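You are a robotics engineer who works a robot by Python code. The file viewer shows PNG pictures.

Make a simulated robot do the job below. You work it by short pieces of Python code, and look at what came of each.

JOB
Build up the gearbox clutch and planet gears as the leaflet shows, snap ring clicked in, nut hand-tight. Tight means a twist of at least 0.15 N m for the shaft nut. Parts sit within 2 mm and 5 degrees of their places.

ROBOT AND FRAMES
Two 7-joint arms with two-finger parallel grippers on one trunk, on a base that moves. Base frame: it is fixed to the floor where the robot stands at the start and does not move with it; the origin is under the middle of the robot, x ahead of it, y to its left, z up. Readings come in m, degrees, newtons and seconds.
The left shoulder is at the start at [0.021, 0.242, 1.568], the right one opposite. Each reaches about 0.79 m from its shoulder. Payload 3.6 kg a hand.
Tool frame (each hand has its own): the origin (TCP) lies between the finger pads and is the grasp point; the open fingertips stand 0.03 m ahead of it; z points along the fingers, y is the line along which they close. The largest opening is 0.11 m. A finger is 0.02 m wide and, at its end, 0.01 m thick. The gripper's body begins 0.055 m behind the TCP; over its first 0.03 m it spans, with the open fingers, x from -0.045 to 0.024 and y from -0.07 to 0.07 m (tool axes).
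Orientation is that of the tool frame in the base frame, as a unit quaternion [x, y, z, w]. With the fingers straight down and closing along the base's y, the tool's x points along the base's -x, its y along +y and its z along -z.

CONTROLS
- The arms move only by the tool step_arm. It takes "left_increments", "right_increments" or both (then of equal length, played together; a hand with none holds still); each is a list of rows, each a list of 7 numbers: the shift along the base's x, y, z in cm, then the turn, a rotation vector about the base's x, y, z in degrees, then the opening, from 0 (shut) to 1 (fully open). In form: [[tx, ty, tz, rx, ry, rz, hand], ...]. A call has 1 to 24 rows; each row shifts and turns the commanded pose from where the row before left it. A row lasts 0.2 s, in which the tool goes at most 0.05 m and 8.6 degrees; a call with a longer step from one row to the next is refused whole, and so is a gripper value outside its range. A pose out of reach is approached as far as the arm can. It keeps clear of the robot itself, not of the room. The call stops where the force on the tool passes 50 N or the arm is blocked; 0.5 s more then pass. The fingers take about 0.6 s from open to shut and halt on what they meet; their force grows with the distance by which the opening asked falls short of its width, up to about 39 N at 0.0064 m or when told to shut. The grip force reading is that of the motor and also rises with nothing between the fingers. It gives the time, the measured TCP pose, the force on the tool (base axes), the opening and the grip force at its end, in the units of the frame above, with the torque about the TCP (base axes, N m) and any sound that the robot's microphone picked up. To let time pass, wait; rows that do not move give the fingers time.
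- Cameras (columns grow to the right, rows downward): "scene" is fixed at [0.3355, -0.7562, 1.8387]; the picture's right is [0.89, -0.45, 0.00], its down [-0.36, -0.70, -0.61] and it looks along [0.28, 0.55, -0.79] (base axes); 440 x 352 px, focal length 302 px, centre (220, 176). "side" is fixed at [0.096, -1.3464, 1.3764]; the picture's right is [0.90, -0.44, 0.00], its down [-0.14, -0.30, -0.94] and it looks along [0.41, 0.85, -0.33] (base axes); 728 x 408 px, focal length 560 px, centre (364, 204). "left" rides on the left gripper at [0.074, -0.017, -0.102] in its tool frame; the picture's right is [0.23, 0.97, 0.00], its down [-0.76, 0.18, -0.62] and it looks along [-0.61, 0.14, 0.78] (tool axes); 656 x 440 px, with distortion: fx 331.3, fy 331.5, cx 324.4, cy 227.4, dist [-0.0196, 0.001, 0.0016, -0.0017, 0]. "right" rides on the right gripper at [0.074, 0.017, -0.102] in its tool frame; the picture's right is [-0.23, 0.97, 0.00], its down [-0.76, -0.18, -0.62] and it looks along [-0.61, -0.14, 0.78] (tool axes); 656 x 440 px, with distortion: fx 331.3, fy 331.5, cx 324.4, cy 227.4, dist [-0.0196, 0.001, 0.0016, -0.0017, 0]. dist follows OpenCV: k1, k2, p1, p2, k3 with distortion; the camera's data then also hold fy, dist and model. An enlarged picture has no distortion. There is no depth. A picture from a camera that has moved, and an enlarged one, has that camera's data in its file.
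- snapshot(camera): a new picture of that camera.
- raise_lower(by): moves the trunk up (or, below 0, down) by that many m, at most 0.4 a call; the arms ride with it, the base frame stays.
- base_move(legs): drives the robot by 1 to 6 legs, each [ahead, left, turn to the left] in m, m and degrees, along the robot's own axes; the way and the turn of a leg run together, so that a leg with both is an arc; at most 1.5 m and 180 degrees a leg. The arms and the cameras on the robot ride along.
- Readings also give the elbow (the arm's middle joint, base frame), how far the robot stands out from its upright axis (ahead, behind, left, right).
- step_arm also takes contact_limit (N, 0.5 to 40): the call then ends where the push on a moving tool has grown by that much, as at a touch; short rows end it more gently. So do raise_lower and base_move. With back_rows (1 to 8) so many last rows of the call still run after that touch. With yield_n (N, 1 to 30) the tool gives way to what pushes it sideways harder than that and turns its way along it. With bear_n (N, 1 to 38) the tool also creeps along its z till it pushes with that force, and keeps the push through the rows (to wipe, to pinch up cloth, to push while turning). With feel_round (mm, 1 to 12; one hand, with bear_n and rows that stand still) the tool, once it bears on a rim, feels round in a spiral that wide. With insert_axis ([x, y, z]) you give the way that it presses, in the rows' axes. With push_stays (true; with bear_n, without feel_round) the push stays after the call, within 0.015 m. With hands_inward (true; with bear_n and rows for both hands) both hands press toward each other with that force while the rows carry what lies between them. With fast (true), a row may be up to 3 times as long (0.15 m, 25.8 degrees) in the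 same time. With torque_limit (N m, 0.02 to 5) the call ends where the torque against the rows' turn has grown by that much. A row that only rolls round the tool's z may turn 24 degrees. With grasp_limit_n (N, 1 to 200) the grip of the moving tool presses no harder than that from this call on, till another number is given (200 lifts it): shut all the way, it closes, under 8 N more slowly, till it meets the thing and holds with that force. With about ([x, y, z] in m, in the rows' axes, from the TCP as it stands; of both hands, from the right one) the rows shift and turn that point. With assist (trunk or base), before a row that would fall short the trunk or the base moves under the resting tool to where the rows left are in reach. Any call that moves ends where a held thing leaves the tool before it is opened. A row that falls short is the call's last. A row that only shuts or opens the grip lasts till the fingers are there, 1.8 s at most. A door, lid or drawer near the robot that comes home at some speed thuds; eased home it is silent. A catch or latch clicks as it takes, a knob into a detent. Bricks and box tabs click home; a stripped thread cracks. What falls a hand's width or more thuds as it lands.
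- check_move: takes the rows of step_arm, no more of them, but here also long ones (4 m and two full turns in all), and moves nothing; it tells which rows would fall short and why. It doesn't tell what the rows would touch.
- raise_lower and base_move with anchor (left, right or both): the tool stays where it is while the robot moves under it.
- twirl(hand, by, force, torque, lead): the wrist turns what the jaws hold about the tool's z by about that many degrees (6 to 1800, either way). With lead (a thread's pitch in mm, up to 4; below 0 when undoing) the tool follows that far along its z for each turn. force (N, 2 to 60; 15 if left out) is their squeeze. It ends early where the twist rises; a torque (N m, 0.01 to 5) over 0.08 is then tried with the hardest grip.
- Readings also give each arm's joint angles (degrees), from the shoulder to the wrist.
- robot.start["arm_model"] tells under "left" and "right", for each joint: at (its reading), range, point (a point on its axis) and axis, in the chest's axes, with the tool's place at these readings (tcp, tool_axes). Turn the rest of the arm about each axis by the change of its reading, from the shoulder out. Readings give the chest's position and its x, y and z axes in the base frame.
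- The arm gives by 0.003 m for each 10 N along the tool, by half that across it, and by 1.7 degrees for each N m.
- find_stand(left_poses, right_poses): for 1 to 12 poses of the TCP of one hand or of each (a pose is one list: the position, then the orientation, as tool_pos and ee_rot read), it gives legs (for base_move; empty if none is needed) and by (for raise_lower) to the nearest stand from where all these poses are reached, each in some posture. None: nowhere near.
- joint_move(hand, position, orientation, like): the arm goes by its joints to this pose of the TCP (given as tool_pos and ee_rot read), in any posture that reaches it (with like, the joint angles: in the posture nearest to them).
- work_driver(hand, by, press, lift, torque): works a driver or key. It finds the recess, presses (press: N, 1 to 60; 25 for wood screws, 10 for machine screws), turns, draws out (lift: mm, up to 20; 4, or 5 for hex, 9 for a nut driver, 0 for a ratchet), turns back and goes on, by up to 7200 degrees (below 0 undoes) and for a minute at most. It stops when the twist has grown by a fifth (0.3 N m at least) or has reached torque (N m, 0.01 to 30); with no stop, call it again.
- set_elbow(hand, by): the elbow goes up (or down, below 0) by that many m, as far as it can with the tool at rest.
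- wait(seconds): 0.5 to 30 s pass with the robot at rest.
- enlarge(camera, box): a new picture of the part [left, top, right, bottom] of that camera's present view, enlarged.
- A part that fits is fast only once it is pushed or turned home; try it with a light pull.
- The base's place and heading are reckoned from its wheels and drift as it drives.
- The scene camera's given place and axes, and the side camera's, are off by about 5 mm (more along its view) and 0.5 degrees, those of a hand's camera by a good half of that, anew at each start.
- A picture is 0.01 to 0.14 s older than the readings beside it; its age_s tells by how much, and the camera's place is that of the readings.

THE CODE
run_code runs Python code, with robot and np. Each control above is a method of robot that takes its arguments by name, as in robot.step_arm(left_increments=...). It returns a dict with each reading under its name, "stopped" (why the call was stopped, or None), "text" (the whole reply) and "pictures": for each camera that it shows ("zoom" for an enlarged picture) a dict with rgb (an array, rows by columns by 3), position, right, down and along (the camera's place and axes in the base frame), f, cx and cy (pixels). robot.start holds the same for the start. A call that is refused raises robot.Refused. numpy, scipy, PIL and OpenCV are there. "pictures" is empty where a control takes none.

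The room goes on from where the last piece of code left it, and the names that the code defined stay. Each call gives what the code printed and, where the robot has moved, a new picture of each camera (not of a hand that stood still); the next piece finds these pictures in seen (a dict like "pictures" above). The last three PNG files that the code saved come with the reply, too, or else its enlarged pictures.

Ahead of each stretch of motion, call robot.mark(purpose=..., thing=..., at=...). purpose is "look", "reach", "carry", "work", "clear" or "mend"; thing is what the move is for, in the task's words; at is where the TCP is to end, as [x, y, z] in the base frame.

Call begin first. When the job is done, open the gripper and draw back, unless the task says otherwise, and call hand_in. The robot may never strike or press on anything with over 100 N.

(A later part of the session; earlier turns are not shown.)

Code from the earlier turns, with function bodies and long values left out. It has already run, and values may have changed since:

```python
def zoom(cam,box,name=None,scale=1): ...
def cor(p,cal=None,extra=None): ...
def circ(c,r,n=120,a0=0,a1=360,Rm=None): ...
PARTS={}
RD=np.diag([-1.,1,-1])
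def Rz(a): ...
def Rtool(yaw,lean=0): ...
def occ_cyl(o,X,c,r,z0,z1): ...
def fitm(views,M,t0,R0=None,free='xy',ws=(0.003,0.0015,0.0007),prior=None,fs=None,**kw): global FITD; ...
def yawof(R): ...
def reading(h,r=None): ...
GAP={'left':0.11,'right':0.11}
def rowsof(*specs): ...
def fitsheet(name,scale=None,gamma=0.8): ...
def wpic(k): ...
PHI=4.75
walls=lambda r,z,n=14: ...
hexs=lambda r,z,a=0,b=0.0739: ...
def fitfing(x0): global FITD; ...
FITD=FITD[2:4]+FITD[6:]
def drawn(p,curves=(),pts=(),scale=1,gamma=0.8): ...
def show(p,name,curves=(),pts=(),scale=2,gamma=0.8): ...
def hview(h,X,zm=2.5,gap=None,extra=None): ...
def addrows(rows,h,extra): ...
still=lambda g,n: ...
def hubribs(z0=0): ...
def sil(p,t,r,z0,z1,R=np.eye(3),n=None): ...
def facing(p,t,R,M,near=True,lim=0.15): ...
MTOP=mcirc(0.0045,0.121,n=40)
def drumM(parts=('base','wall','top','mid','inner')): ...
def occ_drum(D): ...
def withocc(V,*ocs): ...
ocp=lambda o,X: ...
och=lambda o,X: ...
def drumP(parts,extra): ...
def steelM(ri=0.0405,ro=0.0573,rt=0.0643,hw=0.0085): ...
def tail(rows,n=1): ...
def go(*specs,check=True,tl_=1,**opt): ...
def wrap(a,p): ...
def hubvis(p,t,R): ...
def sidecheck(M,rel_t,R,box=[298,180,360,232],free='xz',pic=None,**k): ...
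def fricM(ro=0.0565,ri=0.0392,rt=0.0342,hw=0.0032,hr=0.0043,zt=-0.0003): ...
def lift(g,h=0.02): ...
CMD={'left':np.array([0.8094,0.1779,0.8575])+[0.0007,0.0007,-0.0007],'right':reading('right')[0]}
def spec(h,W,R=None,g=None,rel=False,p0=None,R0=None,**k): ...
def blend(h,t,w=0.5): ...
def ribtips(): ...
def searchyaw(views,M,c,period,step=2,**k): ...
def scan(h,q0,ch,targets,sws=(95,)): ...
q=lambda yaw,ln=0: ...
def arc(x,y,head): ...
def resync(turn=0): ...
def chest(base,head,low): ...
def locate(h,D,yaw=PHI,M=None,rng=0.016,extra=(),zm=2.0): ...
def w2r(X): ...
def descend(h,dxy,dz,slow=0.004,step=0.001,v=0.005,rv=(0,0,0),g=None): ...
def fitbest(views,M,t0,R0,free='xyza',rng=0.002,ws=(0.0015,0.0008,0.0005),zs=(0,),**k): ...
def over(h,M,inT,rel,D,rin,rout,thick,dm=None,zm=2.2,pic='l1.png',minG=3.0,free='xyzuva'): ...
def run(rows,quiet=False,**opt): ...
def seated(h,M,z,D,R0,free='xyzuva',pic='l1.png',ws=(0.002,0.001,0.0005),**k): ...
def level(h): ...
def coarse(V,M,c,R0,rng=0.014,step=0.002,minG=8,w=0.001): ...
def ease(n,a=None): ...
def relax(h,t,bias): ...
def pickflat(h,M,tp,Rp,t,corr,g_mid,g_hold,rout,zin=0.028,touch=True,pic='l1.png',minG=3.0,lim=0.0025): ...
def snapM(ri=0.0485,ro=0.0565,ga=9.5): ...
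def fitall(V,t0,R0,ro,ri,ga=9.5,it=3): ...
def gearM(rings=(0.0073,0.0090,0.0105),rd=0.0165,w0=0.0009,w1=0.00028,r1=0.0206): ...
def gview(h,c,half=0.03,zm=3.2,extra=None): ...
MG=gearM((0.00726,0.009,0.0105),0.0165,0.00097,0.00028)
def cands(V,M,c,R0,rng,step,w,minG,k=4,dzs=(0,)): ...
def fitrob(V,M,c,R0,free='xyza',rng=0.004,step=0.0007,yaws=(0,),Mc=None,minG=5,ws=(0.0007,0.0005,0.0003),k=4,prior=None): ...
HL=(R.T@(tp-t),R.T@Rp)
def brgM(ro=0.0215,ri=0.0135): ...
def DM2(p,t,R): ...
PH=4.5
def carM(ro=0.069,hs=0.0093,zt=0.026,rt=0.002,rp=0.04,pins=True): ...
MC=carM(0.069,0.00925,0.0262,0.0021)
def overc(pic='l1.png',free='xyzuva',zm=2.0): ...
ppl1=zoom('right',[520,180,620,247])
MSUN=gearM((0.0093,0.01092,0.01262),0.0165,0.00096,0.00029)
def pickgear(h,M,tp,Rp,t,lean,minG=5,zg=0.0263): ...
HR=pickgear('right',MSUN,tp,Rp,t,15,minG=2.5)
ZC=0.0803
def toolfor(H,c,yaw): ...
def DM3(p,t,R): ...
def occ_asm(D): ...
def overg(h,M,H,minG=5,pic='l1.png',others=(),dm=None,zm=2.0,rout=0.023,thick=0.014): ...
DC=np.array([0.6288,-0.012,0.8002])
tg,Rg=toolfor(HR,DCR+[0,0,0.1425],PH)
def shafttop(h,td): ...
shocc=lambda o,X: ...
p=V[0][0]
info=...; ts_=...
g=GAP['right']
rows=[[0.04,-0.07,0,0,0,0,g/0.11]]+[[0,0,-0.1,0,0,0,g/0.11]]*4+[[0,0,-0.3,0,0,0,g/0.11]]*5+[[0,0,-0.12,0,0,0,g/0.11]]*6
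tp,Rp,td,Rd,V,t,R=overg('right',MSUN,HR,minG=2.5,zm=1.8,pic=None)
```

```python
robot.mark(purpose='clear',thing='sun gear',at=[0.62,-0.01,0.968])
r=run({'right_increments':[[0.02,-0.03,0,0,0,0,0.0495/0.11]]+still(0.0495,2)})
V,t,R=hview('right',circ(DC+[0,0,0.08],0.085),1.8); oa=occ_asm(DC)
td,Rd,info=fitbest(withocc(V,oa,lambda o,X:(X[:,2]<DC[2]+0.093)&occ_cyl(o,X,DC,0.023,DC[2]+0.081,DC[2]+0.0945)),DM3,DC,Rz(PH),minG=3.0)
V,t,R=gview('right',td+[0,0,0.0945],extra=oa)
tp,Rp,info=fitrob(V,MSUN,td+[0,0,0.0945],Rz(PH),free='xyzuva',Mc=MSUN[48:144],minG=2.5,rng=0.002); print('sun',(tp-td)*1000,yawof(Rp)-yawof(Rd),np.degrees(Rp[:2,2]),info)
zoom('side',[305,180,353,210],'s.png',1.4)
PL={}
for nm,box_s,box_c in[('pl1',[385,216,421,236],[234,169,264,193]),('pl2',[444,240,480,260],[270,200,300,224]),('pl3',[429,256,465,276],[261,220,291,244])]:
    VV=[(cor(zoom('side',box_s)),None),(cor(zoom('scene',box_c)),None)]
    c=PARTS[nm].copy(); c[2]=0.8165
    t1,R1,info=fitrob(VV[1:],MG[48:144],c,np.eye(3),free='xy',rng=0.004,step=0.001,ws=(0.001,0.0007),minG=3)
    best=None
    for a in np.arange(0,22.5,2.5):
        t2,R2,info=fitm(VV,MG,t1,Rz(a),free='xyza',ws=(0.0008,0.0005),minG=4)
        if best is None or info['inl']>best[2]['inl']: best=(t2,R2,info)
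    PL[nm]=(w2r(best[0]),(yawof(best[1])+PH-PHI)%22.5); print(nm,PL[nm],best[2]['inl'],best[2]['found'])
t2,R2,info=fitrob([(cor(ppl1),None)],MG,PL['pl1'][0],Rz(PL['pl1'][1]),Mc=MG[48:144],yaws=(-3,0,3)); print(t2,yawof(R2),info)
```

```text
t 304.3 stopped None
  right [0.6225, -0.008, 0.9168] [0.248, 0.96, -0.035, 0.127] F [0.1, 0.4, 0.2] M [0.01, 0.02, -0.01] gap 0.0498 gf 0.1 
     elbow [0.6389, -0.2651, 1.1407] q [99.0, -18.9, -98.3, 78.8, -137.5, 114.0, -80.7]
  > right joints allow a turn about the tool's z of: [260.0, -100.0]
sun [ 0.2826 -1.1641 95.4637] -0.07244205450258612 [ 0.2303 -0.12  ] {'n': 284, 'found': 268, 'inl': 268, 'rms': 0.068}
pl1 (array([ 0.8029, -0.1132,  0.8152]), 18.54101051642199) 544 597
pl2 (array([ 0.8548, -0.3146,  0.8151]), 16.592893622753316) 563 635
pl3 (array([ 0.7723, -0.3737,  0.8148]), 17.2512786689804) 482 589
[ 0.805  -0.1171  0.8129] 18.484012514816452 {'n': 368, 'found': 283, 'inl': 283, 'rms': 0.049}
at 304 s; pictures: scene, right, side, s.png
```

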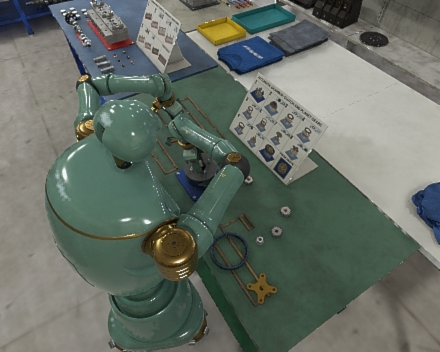

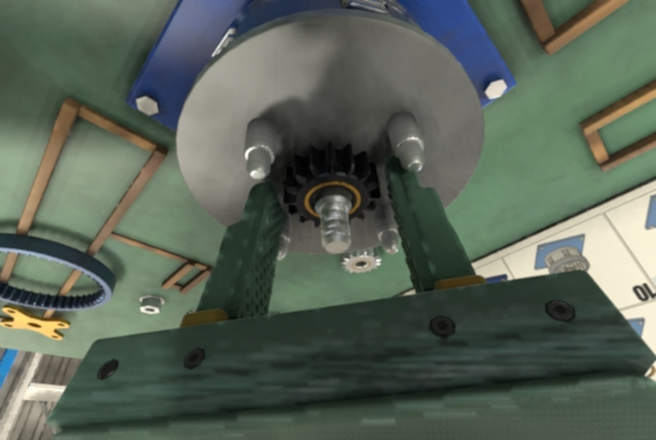

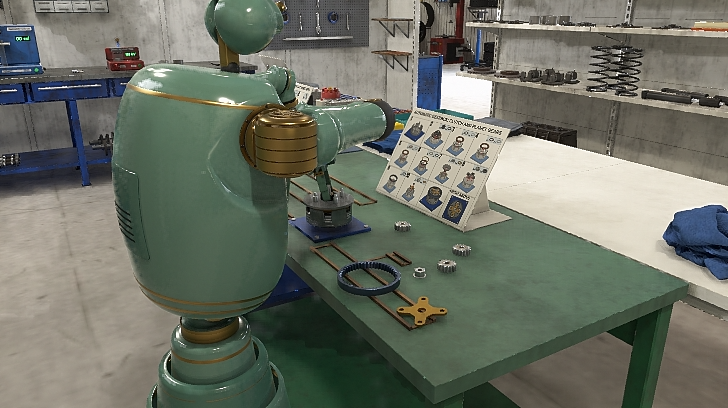

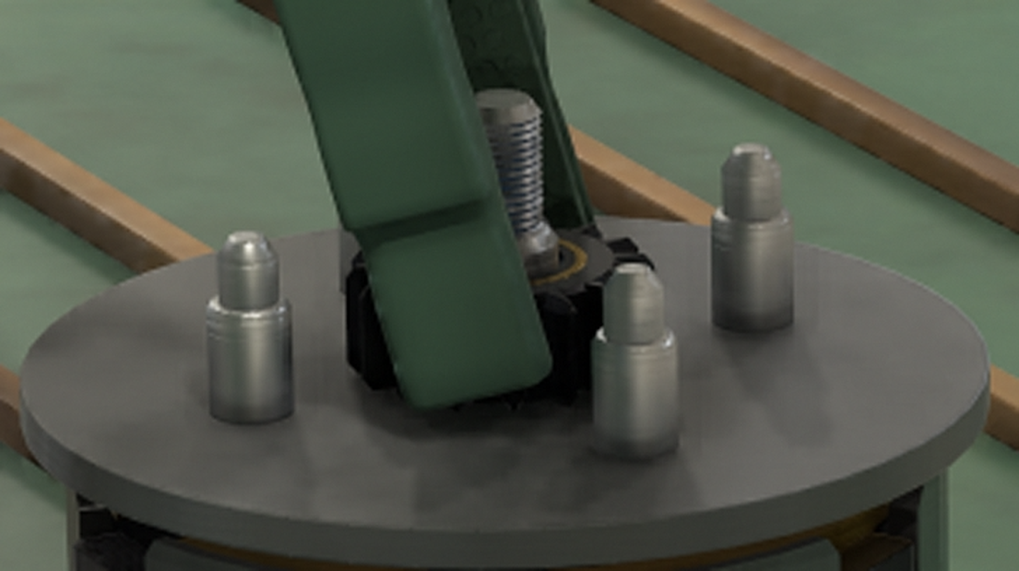

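```python
ZG=0.0953
def pinpos(k): return Rz(PH+90*k)@[0.04,0,0]
def gyaw(H,want):   # gear yaw (gap toward the sun) that gives a tool yaw nearest to want
    best=None
    for k in range(-16,17):
        gy=PH+11.25+22.5*k; e=abs(wrap(yawof(Rz(gy)@H[1].T@RD)-want))
        if best is None or e<best[0]-1e-6: best=(e,gy)
    return best[1]
def both(sa,sb,delay):
    A=rowsof(sa); B=rowsof(sb); ka,kb=list(A)[0],list(B)[0]; a=list(A[ka]); b=still(sb['g0'],delay)+list(B[kb]); n=min(24,max(len(a),len(b))+1)
    assert max(len(a),len(b))<=24,(len(a),len(b))
    a=a+still(sa['g1'],n-len(a)); b=b+still(sb['g1'],n-len(b)); rows={ka:a,kb:b}
    c=robot.check_move(**{k:[[float(x) for x in r_] for r_ in v] for k,v in rows.items()})
    if 'short' in c['text']: print('CHECK:',c['text']); raise RuntimeError('would fall short')
    return run(rows)
c3=PL['pl3'][0]+[0.001,-0.002,-0.0005]; tg3=c3-[0,0,0.0045]+[0,0,0.0263+0.026]
t0=CMD['right']; sa=spec('right',[[t0[0],t0[1],0.970],[0.66,-0.11,0.970],[tg3[0]-0.012,tg3[1]+0.03,0.89],tg3],R=Rtool(PL['pl3'][1]-11.25-67.5),g=0.056,rad=0.025,v=0.04,gwin=(0.2,0.8),rwin=(0.2,0.95))
gy=gyaw(HL,PH); tg,Rg=toolfor(HL,DC*[1,1,0]+pinpos(0)+[0,0,0.7997+0.128],gy); print(gy,tg,yawof(Rg@RD))
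sb=spec('left',[[tg[0]-0.004,tg[1]+0.04,tg[2]+0.022],tg],R=Rg,rad=0.03,v=0.03)
robot.mark(purpose='carry',thing='planet gear',at=[float(tg[0]),float(tg[1]),float(tg[2]-0.033)])
r=both(sa,sb,9)
tp,Rp,td,Rd,V,t,R=overg('left',MG,HL,others=[np.zeros(3)],thick=0.015); print('to pin',(tp-td-Rd@[0.04,0,0])*1000)
```

```text
Traceback (most recent call last):
  File "code151", line 18, in <module>
    gy=gyaw(HL,PH); tg,Rg=toolfor(HL,DC*[1,1,0]+pinpos(0)+[0,0,0.7997+0.128],gy); print(gy,tg,yawof(Rg@RD))
  File "code151", line 6, in gyaw
    gy=PH+11.25+22.5*k; e=abs(wrap(yawof(Rz(gy)@H[1].T@RD)-want))
                              ~~~~^^^^^^^^^^^^^^^^^^^^^^^^^^^^^^
TypeError: wrap() missing 1 required positional argument: 'p'
at 304 s; pictures: none, as the robot has not moved
```

```python
def gyaw(H,want):
    best=None
    for k in range(-16,17):
        gy=PH+11.25+22.5*k; e=abs((yawof(Rz(gy)@H[1].T@RD)-want+180)%360-180)
        if best is None or e<best[0]-1e-6: best=(e,gy)
    return best[1]
gy=gyaw(HL,PH); tg,Rg=toolfor(HL,DC*[1,1,0]+pinpos(0)+[0,0,0.7997+0.128],gy); print(gy,tg,yawof(Rg@RD))
sb=spec('left',[[tg[0]-0.004,tg[1]+0.04,tg[2]+0.022],tg],R=Rg,rad=0.03,v=0.03)
robot.mark(purpose='carry',thing='planet gear',at=[float(tg[0]),float(tg[1]),float(tg[2]-0.033)])
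r=both(sa,sb,9)
tp,Rp,td,Rd,V,t,R=overg('left',MG,HL,others=[np.zeros(3)],thick=0.015); print('to pin',(tp-td-Rd@[0.04,0,0])*1000)
```

```text
-344.25 [ 0.6624 -0.0096  0.9484] 4.643585632110666
t 308.6 stopped None
  right [0.7713, -0.375, 0.8618] [0.51, 0.86, 0.0, -0.001] F [0.3, -0.1, 0.0] M [0.0, 0.01, -0.01] gap 0.0558 gf 0.2 
     elbow [0.6262, -0.6232, 1.0987] q [86.6, 50.4, -90.0, 104.9, -131.3, 98.6, -83.8]
  left [0.6645, -0.0096, 0.9483] [-0.04, 0.991, 0.005, 0.131] F [0.7, -0.5, -1.4] M [-0.01, -0.01, 0.01] gap 0.0428 gf 23.5 
     elbow [0.509, 0.2543, 1.0816] q [84.1, 39.4, -76.0, 126.3, 107.9, -119.9, 118.1]
  > left joints allow a turn about the tool's z of: [310.0, -60.0]
  > right joints allow a turn about the tool's z of: [280.0, -100.0]
part [ 0.6686 -0.0086  0.9269] yaw 15.89 tilt [-0.33 -0.02] 352 352 slip [ 0.06  0.01 -0.11]
drum [ 0.6277 -0.0108  0.8   ] yaw 4.00 140 151 0.121
part - drum [ 40.82   2.21 126.94] rigid [ 40.9    2.21 126.84] yaw diff 11.89 tool [ 0.6622 -0.0093  0.9474] cmd [ 0.6624 -0.0096  0.9484]
to pin [  0.9163  -0.5817 126.9351]
at 309 s; pictures: scene, right, left, side, l1.png
```

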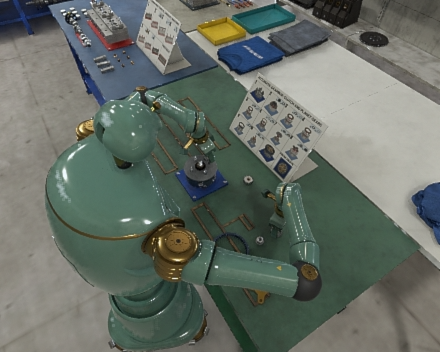

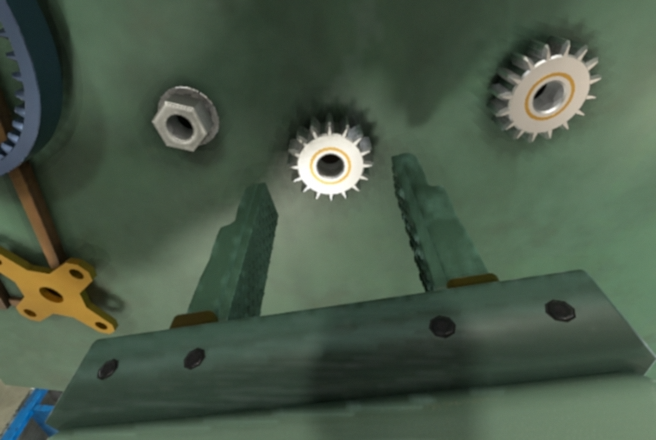

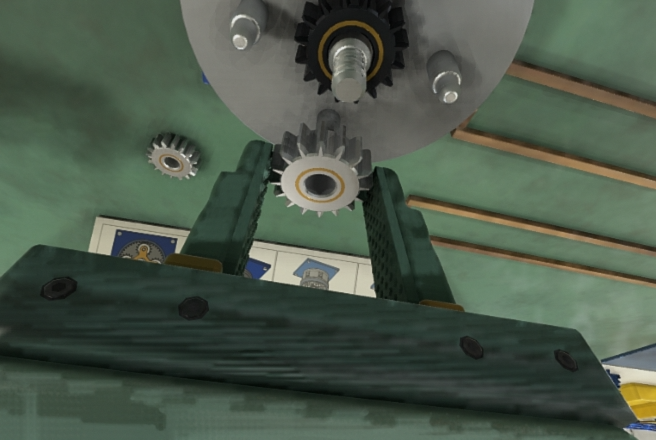

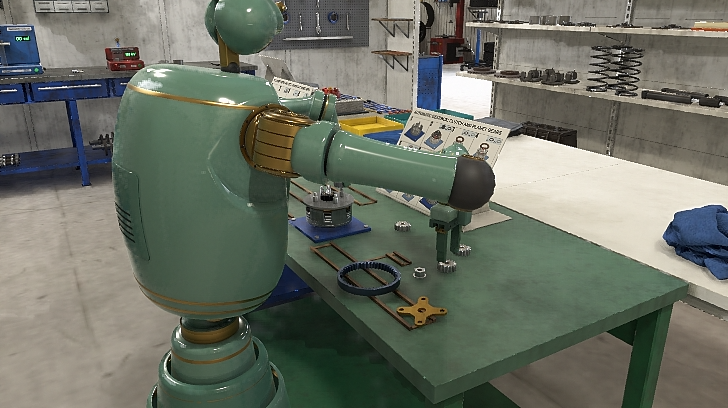

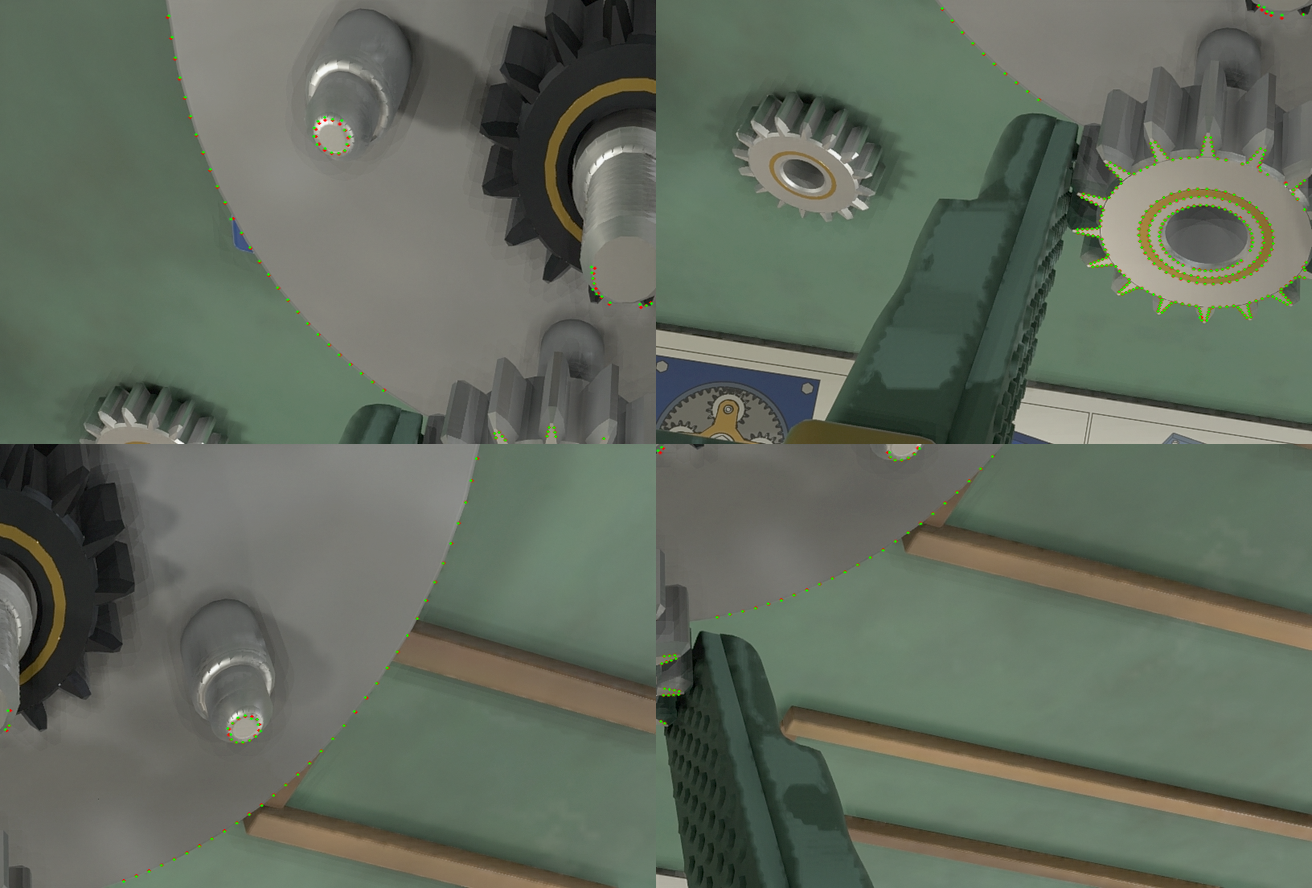

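```python
MCp=MC[np.linalg.norm(MC[:,:2],axis=1)>0.02]
def pinsil(p,t,R):
    L=[]
    for k in range(4):
        c=Rz(90*k)@[0.04,0,0]; S=sil(p,t+R@c,0.006,0.002,0.0135,R,8); S[:,:3]+=c; L.append(S)
    return np.vstack(L)
def carfull(p,t,R): return np.vstack([MCp,pinsil(p,t,R)])
def scene_fit(h,H,M=None,placed=(),pic='l1.png',zm=2.0,rout=0.023,thick=0.015,minG=5,free='xyza'):
    t,R=reading(h); c=t+R@H[0]
    V,t,R=hview(h,np.vstack([circ(DC+[0,0,0.08],0.075),circ(c,0.03)]),zm); c=t+R@H[0]; Rp=R@H[1]; oa=occ_asm(DC); F=[]
    tp,Rp,info=fitm(withocc(V,oa),M,c,Rp,free='xyzuva',ws=(0.0006,0.0004),minG=minG); print('part yaw %.2f'%yawof(Rp),'tilt',np.degrees(Rp[:2,2]).round(2),info['inl'],info['found'],'slip',(R.T@(tp-c)*1000).round(2)); F.append(list(FITD))
    ocp=lambda o,X:(X[:,2]<c[2])&occ_cyl(o,X,c,rout,c[2]-thick,c[2])
    oo=[(lambda o,X,q_=q_:(X[:,2]<DC[2]+0.094)&occ_cyl(o,X,DC+q_,0.023,DC[2]+0.081,DC[2]+0.0955)) for q_ in [np.zeros(3)]+[pinpos(k) for k in placed]]
    tc,Rc,info=fitbest(withocc(V,ocp,oa,*oo),carfull,DC+[0,0,ZC],Rz(PH),free=free,minG=3.0); print('carrier',tc,'yaw %.2f'%yawof(Rc),np.degrees(Rc[:2,2]).round(2),info['inl'],info['found'],info['rms']); F.append(list(FITD))
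    ts_,Rs_,info=fitrob(withocc(V,ocp,oa),MSUN,tc+[0,0,0.015],Rz(SUNY),Mc=MSUN[48:144],rng=0.0014,minG=2.5,yaws=(-2,0,2),k=2); print('sun - carrier',((ts_-tc)*1000).round(2),'yaw %.2f'%(yawof(Rs_)-yawof(Rc)),info); F.append(list(FITD))
    globals()['FITD']=[(F[0][i][0],np.vstack([f[i][1] for f in F]),np.vstack([f[i][2] for f in F])) for i in range(len(F[0]))]
    if pic: fitsheet(pic,gamma=0.7)
    return dict(tp=tp,Rp=Rp,tc=tc,Rc=Rc,ts=ts_,Rs=Rs_,t=t,R=R,V=V,c=c)
def report(S,k,h):
    pin=S['tc']+Rz(yawof(S['Rc'])+90*k)@[0.04,0,0]; d=S['tp']-pin
    a=yawof(S['Rc']); es=(yawof(S['Rs'])-a+11.25)%22.5-11.25; ep=(yawof(S['Rp'])-a)%22.5-11.25
    print('part - pin',(d*1000).round(2),'sun off %.2f planet off %.2f mesh error %.2f'%(es,ep,es+ep),'tool',S['t'],'read',reading(h)[0],'cmd',CMD[h]); return d,es+ep
SUNY=PH
S=scene_fit('left',HL,MG); d,e=report(S,0,'left')
sp=cor(zoom('side',[317,180,357,204],'s.png',1.5))
```

```text
part yaw 15.90 tilt [-0.37 -0.01] 342 342 slip [ 0.01  0.   -0.03]
carrier [ 0.6279 -0.0107  0.8802] yaw 4.27 [0. 0.] 113 125 0.094
sun - carrier [ 0.04 -0.05 14.11] yaw 0.36 {'n': 1160, 'found': 256, 'inl': 256, 'rms': 0.066}
part - pin [ 0.83 -0.83 46.69] sun off 0.36 planet off 0.38 mesh error 0.74 tool [ 0.6622 -0.0093  0.9474] read [ 0.6645 -0.0096  0.9483] cmd [ 0.6624 -0.0096  0.9484]
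at 309 s; pictures: l1.png, s.png
```

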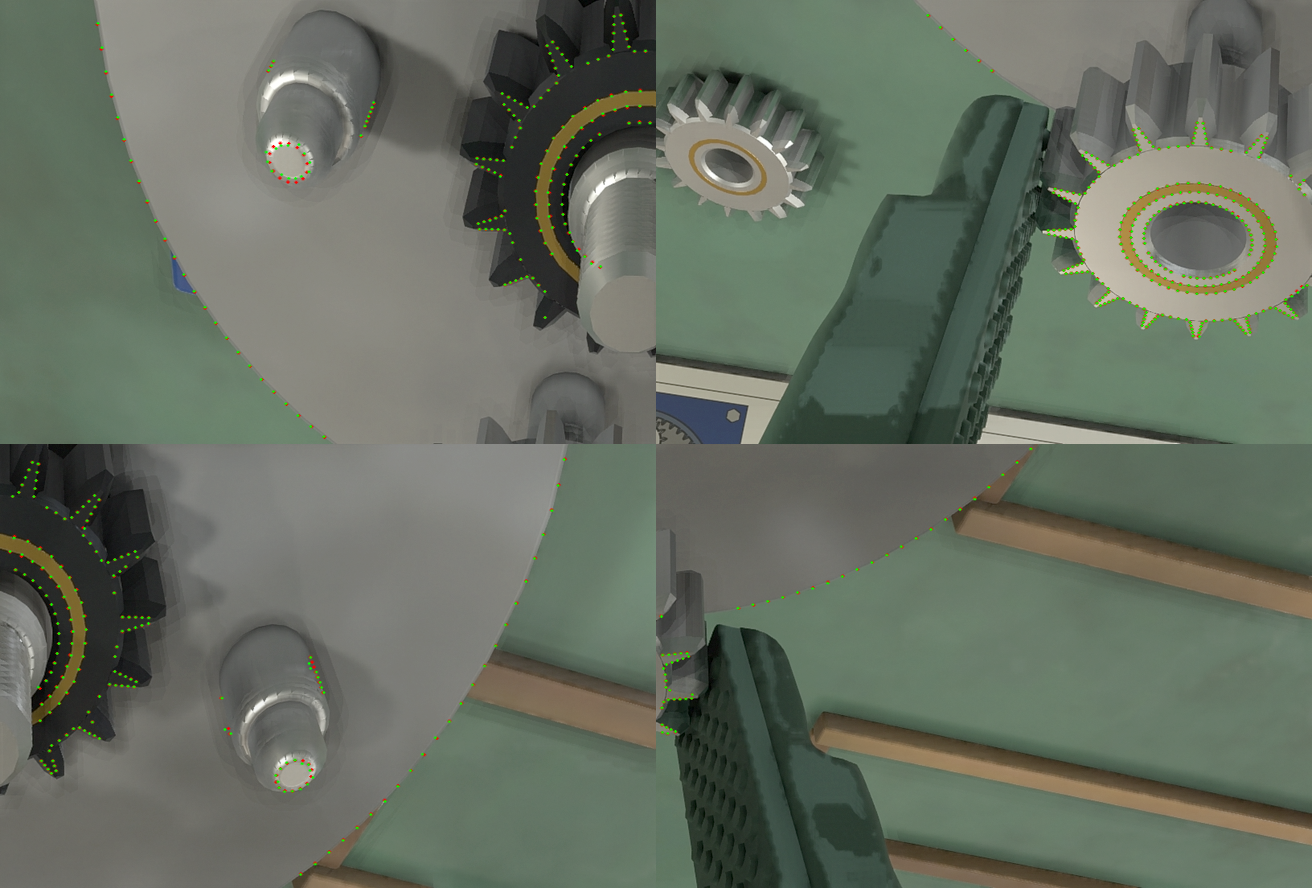

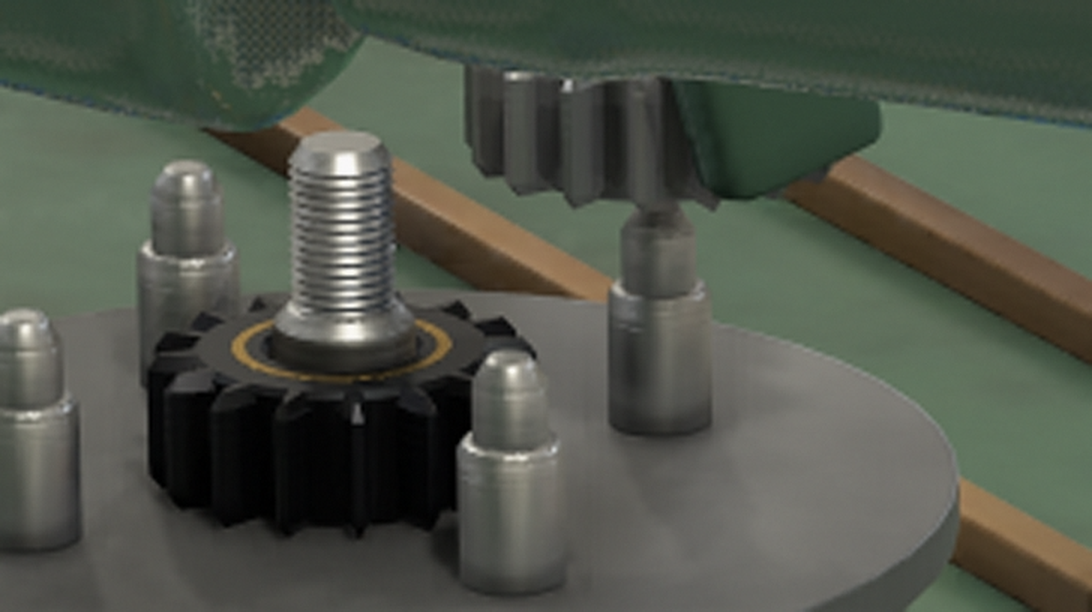

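```python
r=run(tail(descend('left',(-0.0003,0.0008),-0.0145,slow=0.003,step=0.0015,v=0.004,rv=(0,0,-0.7)),1),contact_limit=5)
S=scene_fit('left',HL,MG); d,e=report(S,0,'left')
sp=cor(zoom('side',[317,180,357,204],'s.png',1.5))
```

```text
t 309.9 stopped None
  left [0.6635, -0.0098, 0.9331] [-0.033, 0.991, 0.004, 0.128] F [0.1, -0.9, -0.6] M [-0.02, 0.01, -0.04] gap 0.0428 gf 23.8 
     elbow [0.508, 0.2492, 1.0738] q [81.6, 39.7, -76.1, 126.0, 104.9, -118.7, 115.8]
  > left joints allow a turn about the tool's z of: [300.0, -60.0]
part yaw 14.94 tilt [-0.14  0.03] 350 351 slip [ 0.04  0.   -0.07]
carrier [ 0.6281 -0.0124  0.8803] yaw 3.89 [0. 0.] 131 146 0.137
sun - carrier [ 0.22 -0.08 14.35] yaw 0.64 {'n': 1136, 'found': 278, 'inl': 278, 'rms': 0.069}
part - pin [ 0.77  0.44 32.28] sun off 0.64 planet off -0.20 mesh error 0.44 tool [ 0.6625 -0.0099  0.9332] read [ 0.6635 -0.0098  0.9331] cmd [ 0.6621 -0.0088  0.9339]
at 310 s; pictures: scene, left, side, l1.png, s.png
```

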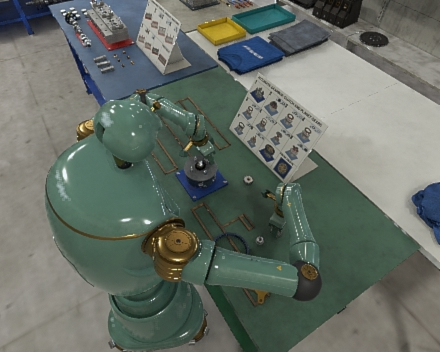

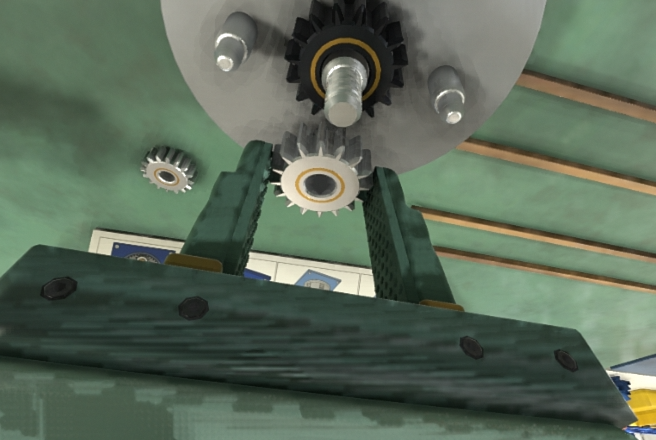

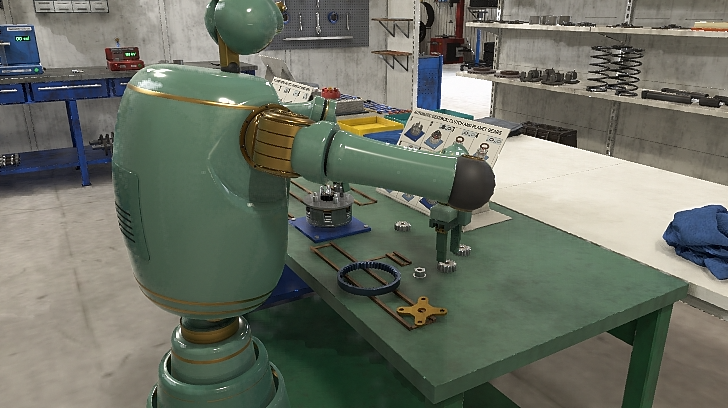

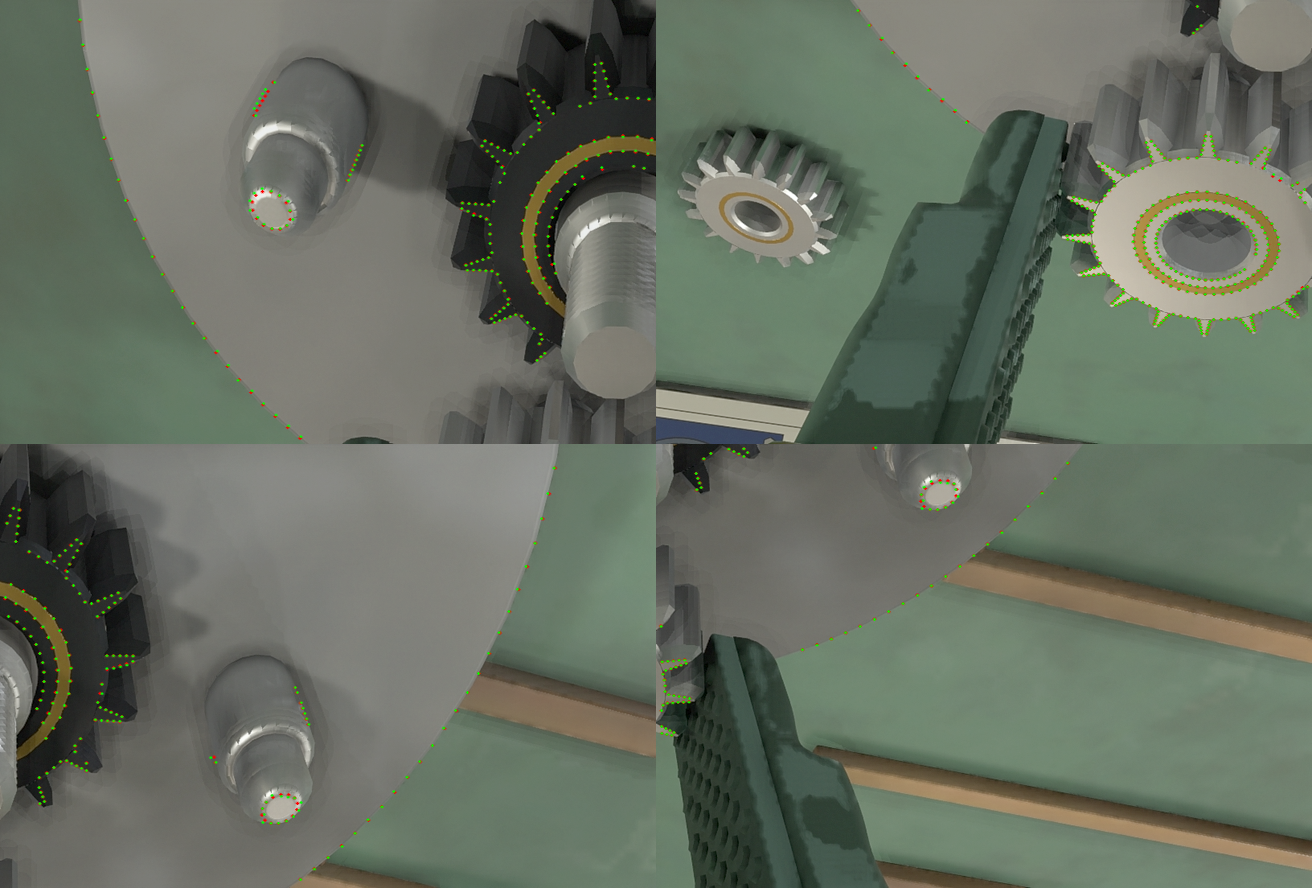

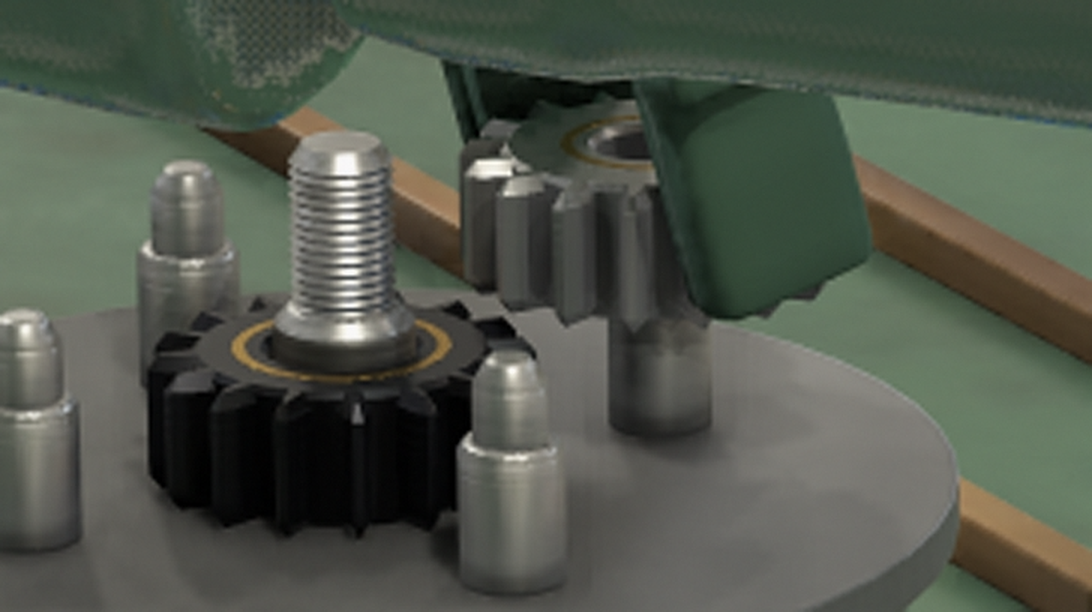

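```python
def slide(h,dxy,dz,rz=0,lim=8):
    g=GAP[h]/0.11; mid=(-dz-0.005-0.002)*100
    rows=[[dxy[0]*50,dxy[1]*50,-0.1,0,0,rz/2,g]]*2+[[0,0,-0.1,0,0,0,g]]*3+[[0,0,-mid/4,0,0,0,g]]*4+[[0,0,-0.11,0,0,0,g]]*5
    return run({h+'_increments':rows},contact_limit=lim)
r=slide('left',(-0.0002,-0.0003),-0.0183,-0.3)
S=scene_fit('left',HL,MG); d,e=report(S,0,'left')
sp=cor(zoom('side',[317,180,357,204],'s.png',1.5))
```

```text
t 313.2 stopped stopped in row 14 (left hand): the force on the tool changed by as much as was asked; the commanded pose now lies on the row's line, as far along as the tool got
  left [0.6633, -0.0093, 0.9163] [-0.033, 0.991, 0.004, 0.129] F [1.6, -1.2, -1.1] M [-0.01, -0.1, -0.02] gap 0.0428 gf 24.2 
     elbow [0.5031, 0.2541, 1.064] q [78.8, 39.9, -76.5, 125.7, 100.9, -117.1, 114.3]
  > left joints allow a turn about the tool's z of: [300.0, -60.0]
  > stopped in row 14 (left hand): the force on the tool changed by as much as was asked; the commanded pose now lies on the row's line, as far along as the tool got
part yaw 15.06 tilt [-0.03 -0.11] 285 285 slip [ 0.01  0.   -0.1 ]
carrier [ 0.6283 -0.0116  0.8816] yaw 4.07 [0. 0.] 164 184 0.121
sun - carrier [ 0.86 -0.21 14.5 ] yaw 0.92 {'n': 1144, 'found': 383, 'inl': 382, 'rms': 0.073}
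part - pin [ 1.06  0.9  14.78] sun off 0.92 planet off -0.26 mesh error 0.66 tool [ 0.6629 -0.0085  0.9169] read [ 0.6633 -0.0093  0.9163] cmd [ 0.6619 -0.0091  0.9163]
at 313 s; pictures: scene, left, side, l1.png, s.png
```

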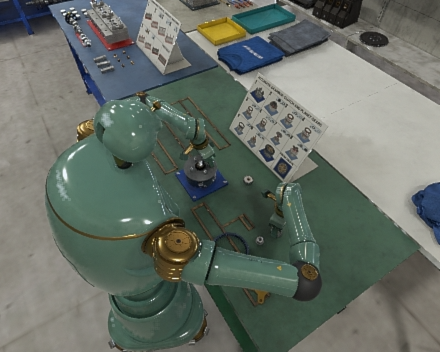

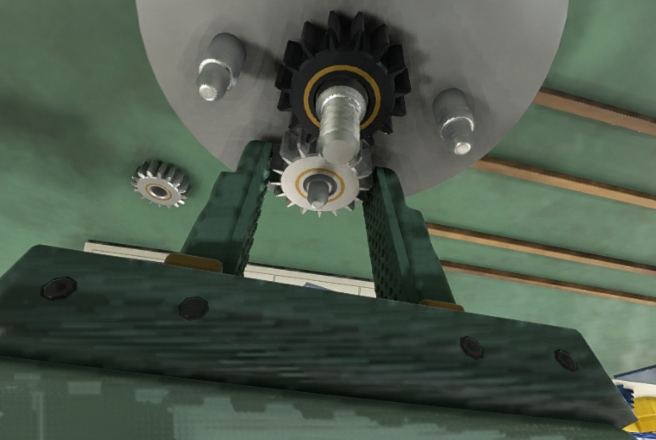

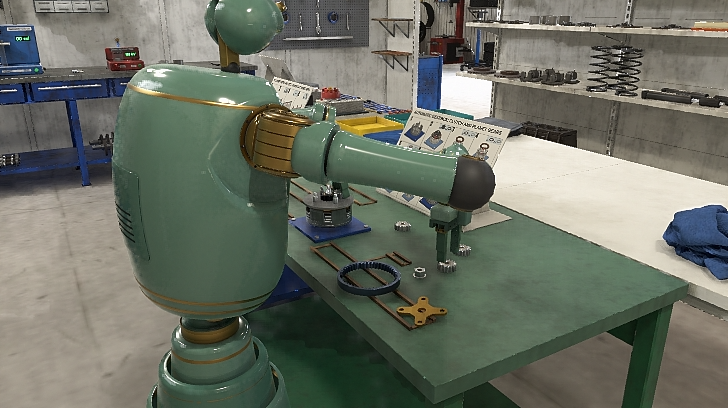

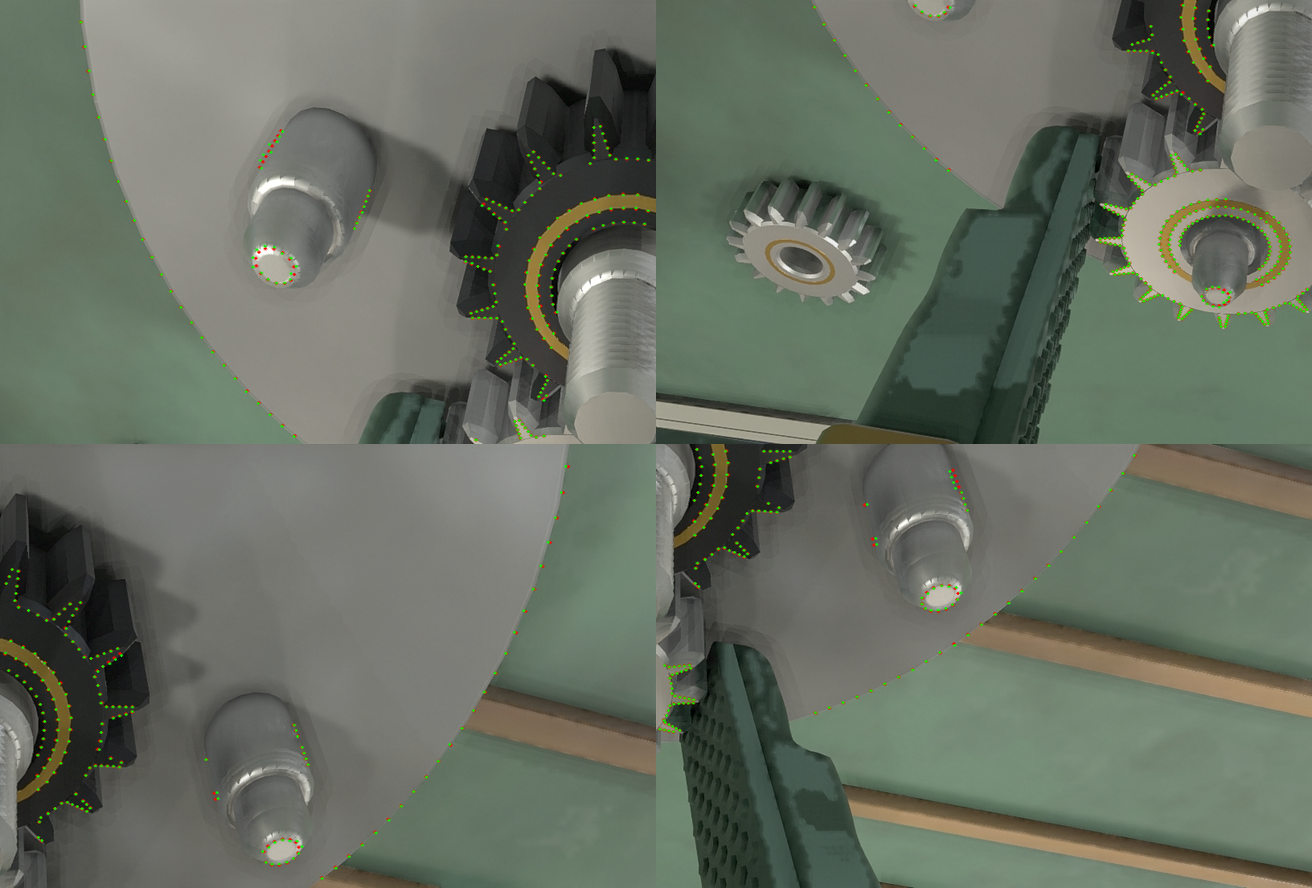

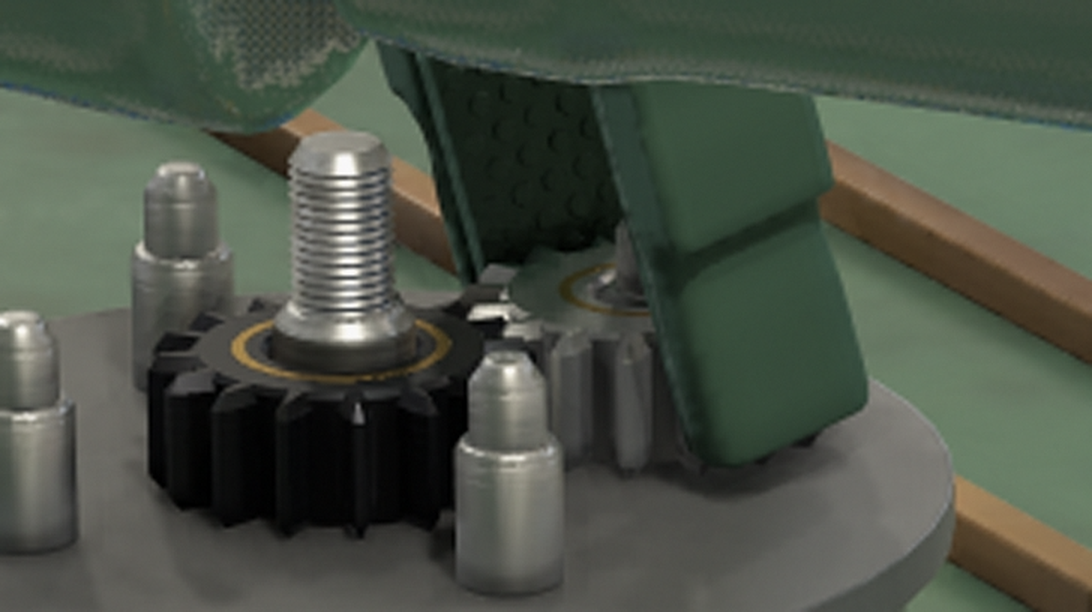

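```python
robot.mark(purpose='clear',thing='planet gear',at=[0.60,0.24,0.99])
r=run({'left_increments':[[0.03,0,0,0,0,0,0.0495/0.11]]+still(0.0495,2)})
t0=CMD['left']
r=go(spec('left',[[t0[0],t0[1],0.965],[t0[0]-0.01,t0[1]+0.06,0.975],[0.61,0.24,0.99]],R=Rtool(15,15),g=0.06,rad=0.025,gwin=(0.3,1),rwin=(0.3,1)),tl_=0)
V,t,R=gview('right',c3)
tp,Rp,info=fitrob(V,MG,c3,Rz(PL['pl3'][1]),Mc=MG[48:144],rng=0.005); print(tp,yawof(Rp),info,'in tool',R.T@(tp-t),t,CMD['right'])
pnut=zoom('right',[130,80,240,154],'a.png',1.5); ppl2=zoom('right',[465,30,625,137])
t2,R2,info=fitrob([(cor(ppl2),None)],MG,PL['pl2'][0]+[0.001,-0.002,-0.001],Rz(PL['pl2'][1]),Mc=MG[48:144],rng=0.005); print('pl2',t2,yawof(R2),info); PL['pl2']=(t2,yawof(R2))
robot.mark(purpose='reach',thing='planet gear',at=[float(tp[0]),float(tp[1]),0.836])
HR=pickgear('right',MG,tp,Rp,t,0,zg=0.0258)
```

```text
t 314.1 stopped None
  left [0.6633, -0.0088, 0.9168] [-0.03, 0.991, 0.005, 0.129] F [0.7, -0.6, -0.4] M [0.0, 0.0, 0.03] gap 0.0498 gf 0.0 
     elbow [0.5031, 0.2541, 1.064] q [78.8, 40.0, -76.4, 125.7, 101.0, -117.0, 113.8]
  > left joints allow a turn about the tool's z of: [300.0, -60.0]
t 317.1 stopped None
  left [0.6115, 0.2388, 0.9895] [-0.127, 0.983, 0.016, 0.128] F [-0.1, -1.5, 0.8] M [0.0, -0.02, -0.03] gap 0.0598 gf 0.0 
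     elbow [0.3042, 0.3477, 1.1394] q [76.9, 83.5, -60.5, 124.6, 113.6, -104.0, 77.7]
  > left joints allow a turn about the tool's z of: [250.0, -90.0]
[ 0.7714 -0.3762  0.813 ] 17.286392177812132 {'n': 368, 'found': 356, 'inl': 356, 'rms': 0.056} in tool [ 0.0007 -0.0001  0.0485] [ 0.7719 -0.3767  0.8616] [ 0.7733 -0.3757  0.8621]
pl2 [ 0.8554 -0.3162  0.813 ] 16.579788790998187 {'n': 368, 'found': 335, 'inl': 335, 'rms': 0.051}
move [-0.0005  0.0006 -0.0272] residual [-0.0018 -0.0001 -0.0005] yaw -61.46360782218787
t 318.4 stopped None
  right [0.7722, -0.3762, 0.8344] [0.509, 0.861, -0.001, -0.002] F [0.0, -0.1, -0.5] M [0.01, 0.0, 0.01] gap 0.051 gf 0.1 
     elbow [0.6254, -0.6211, 1.0855] q [83.4, 49.5, -90.6, 103.1, -132.3, 95.3, -82.8]
  > right joints allow a turn about the tool's z of: [270.0, -100.0]
before [ 0.7725 -0.3734  0.8142] 17.31382182642436 {'n': 368, 'found': 344, 'inl': 344, 'rms': 0.051} in tool [0.0001 0.0006 0.026 ] -61.38959994370761
t 320.8 stopped None
  right [0.772, -0.3754, 0.8552] [0.509, 0.861, -0.001, -0.002] F [1.1, -0.1, -1.4] M [-0.03, 0.02, 0.03] gap 0.0428 gf 23.9 
     elbow [0.6256, -0.6214, 1.0935] q [85.8, 50.0, -90.3, 104.5, -131.5, 97.8, -83.4]
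  > right joints allow a turn about the tool's z of: [280.0, -100.0]
held [ 0.7718 -0.3747  0.8339] 17.29513895476735 [ 0.2456 -0.0537] {'n': 368, 'found': 340, 'inl': 340, 'rms': 0.05} in tool [-0.0001 -0.0002  0.0208] -61.37295729946767
at 321 s; pictures: scene, right, left, side, a.png, l1.png
```

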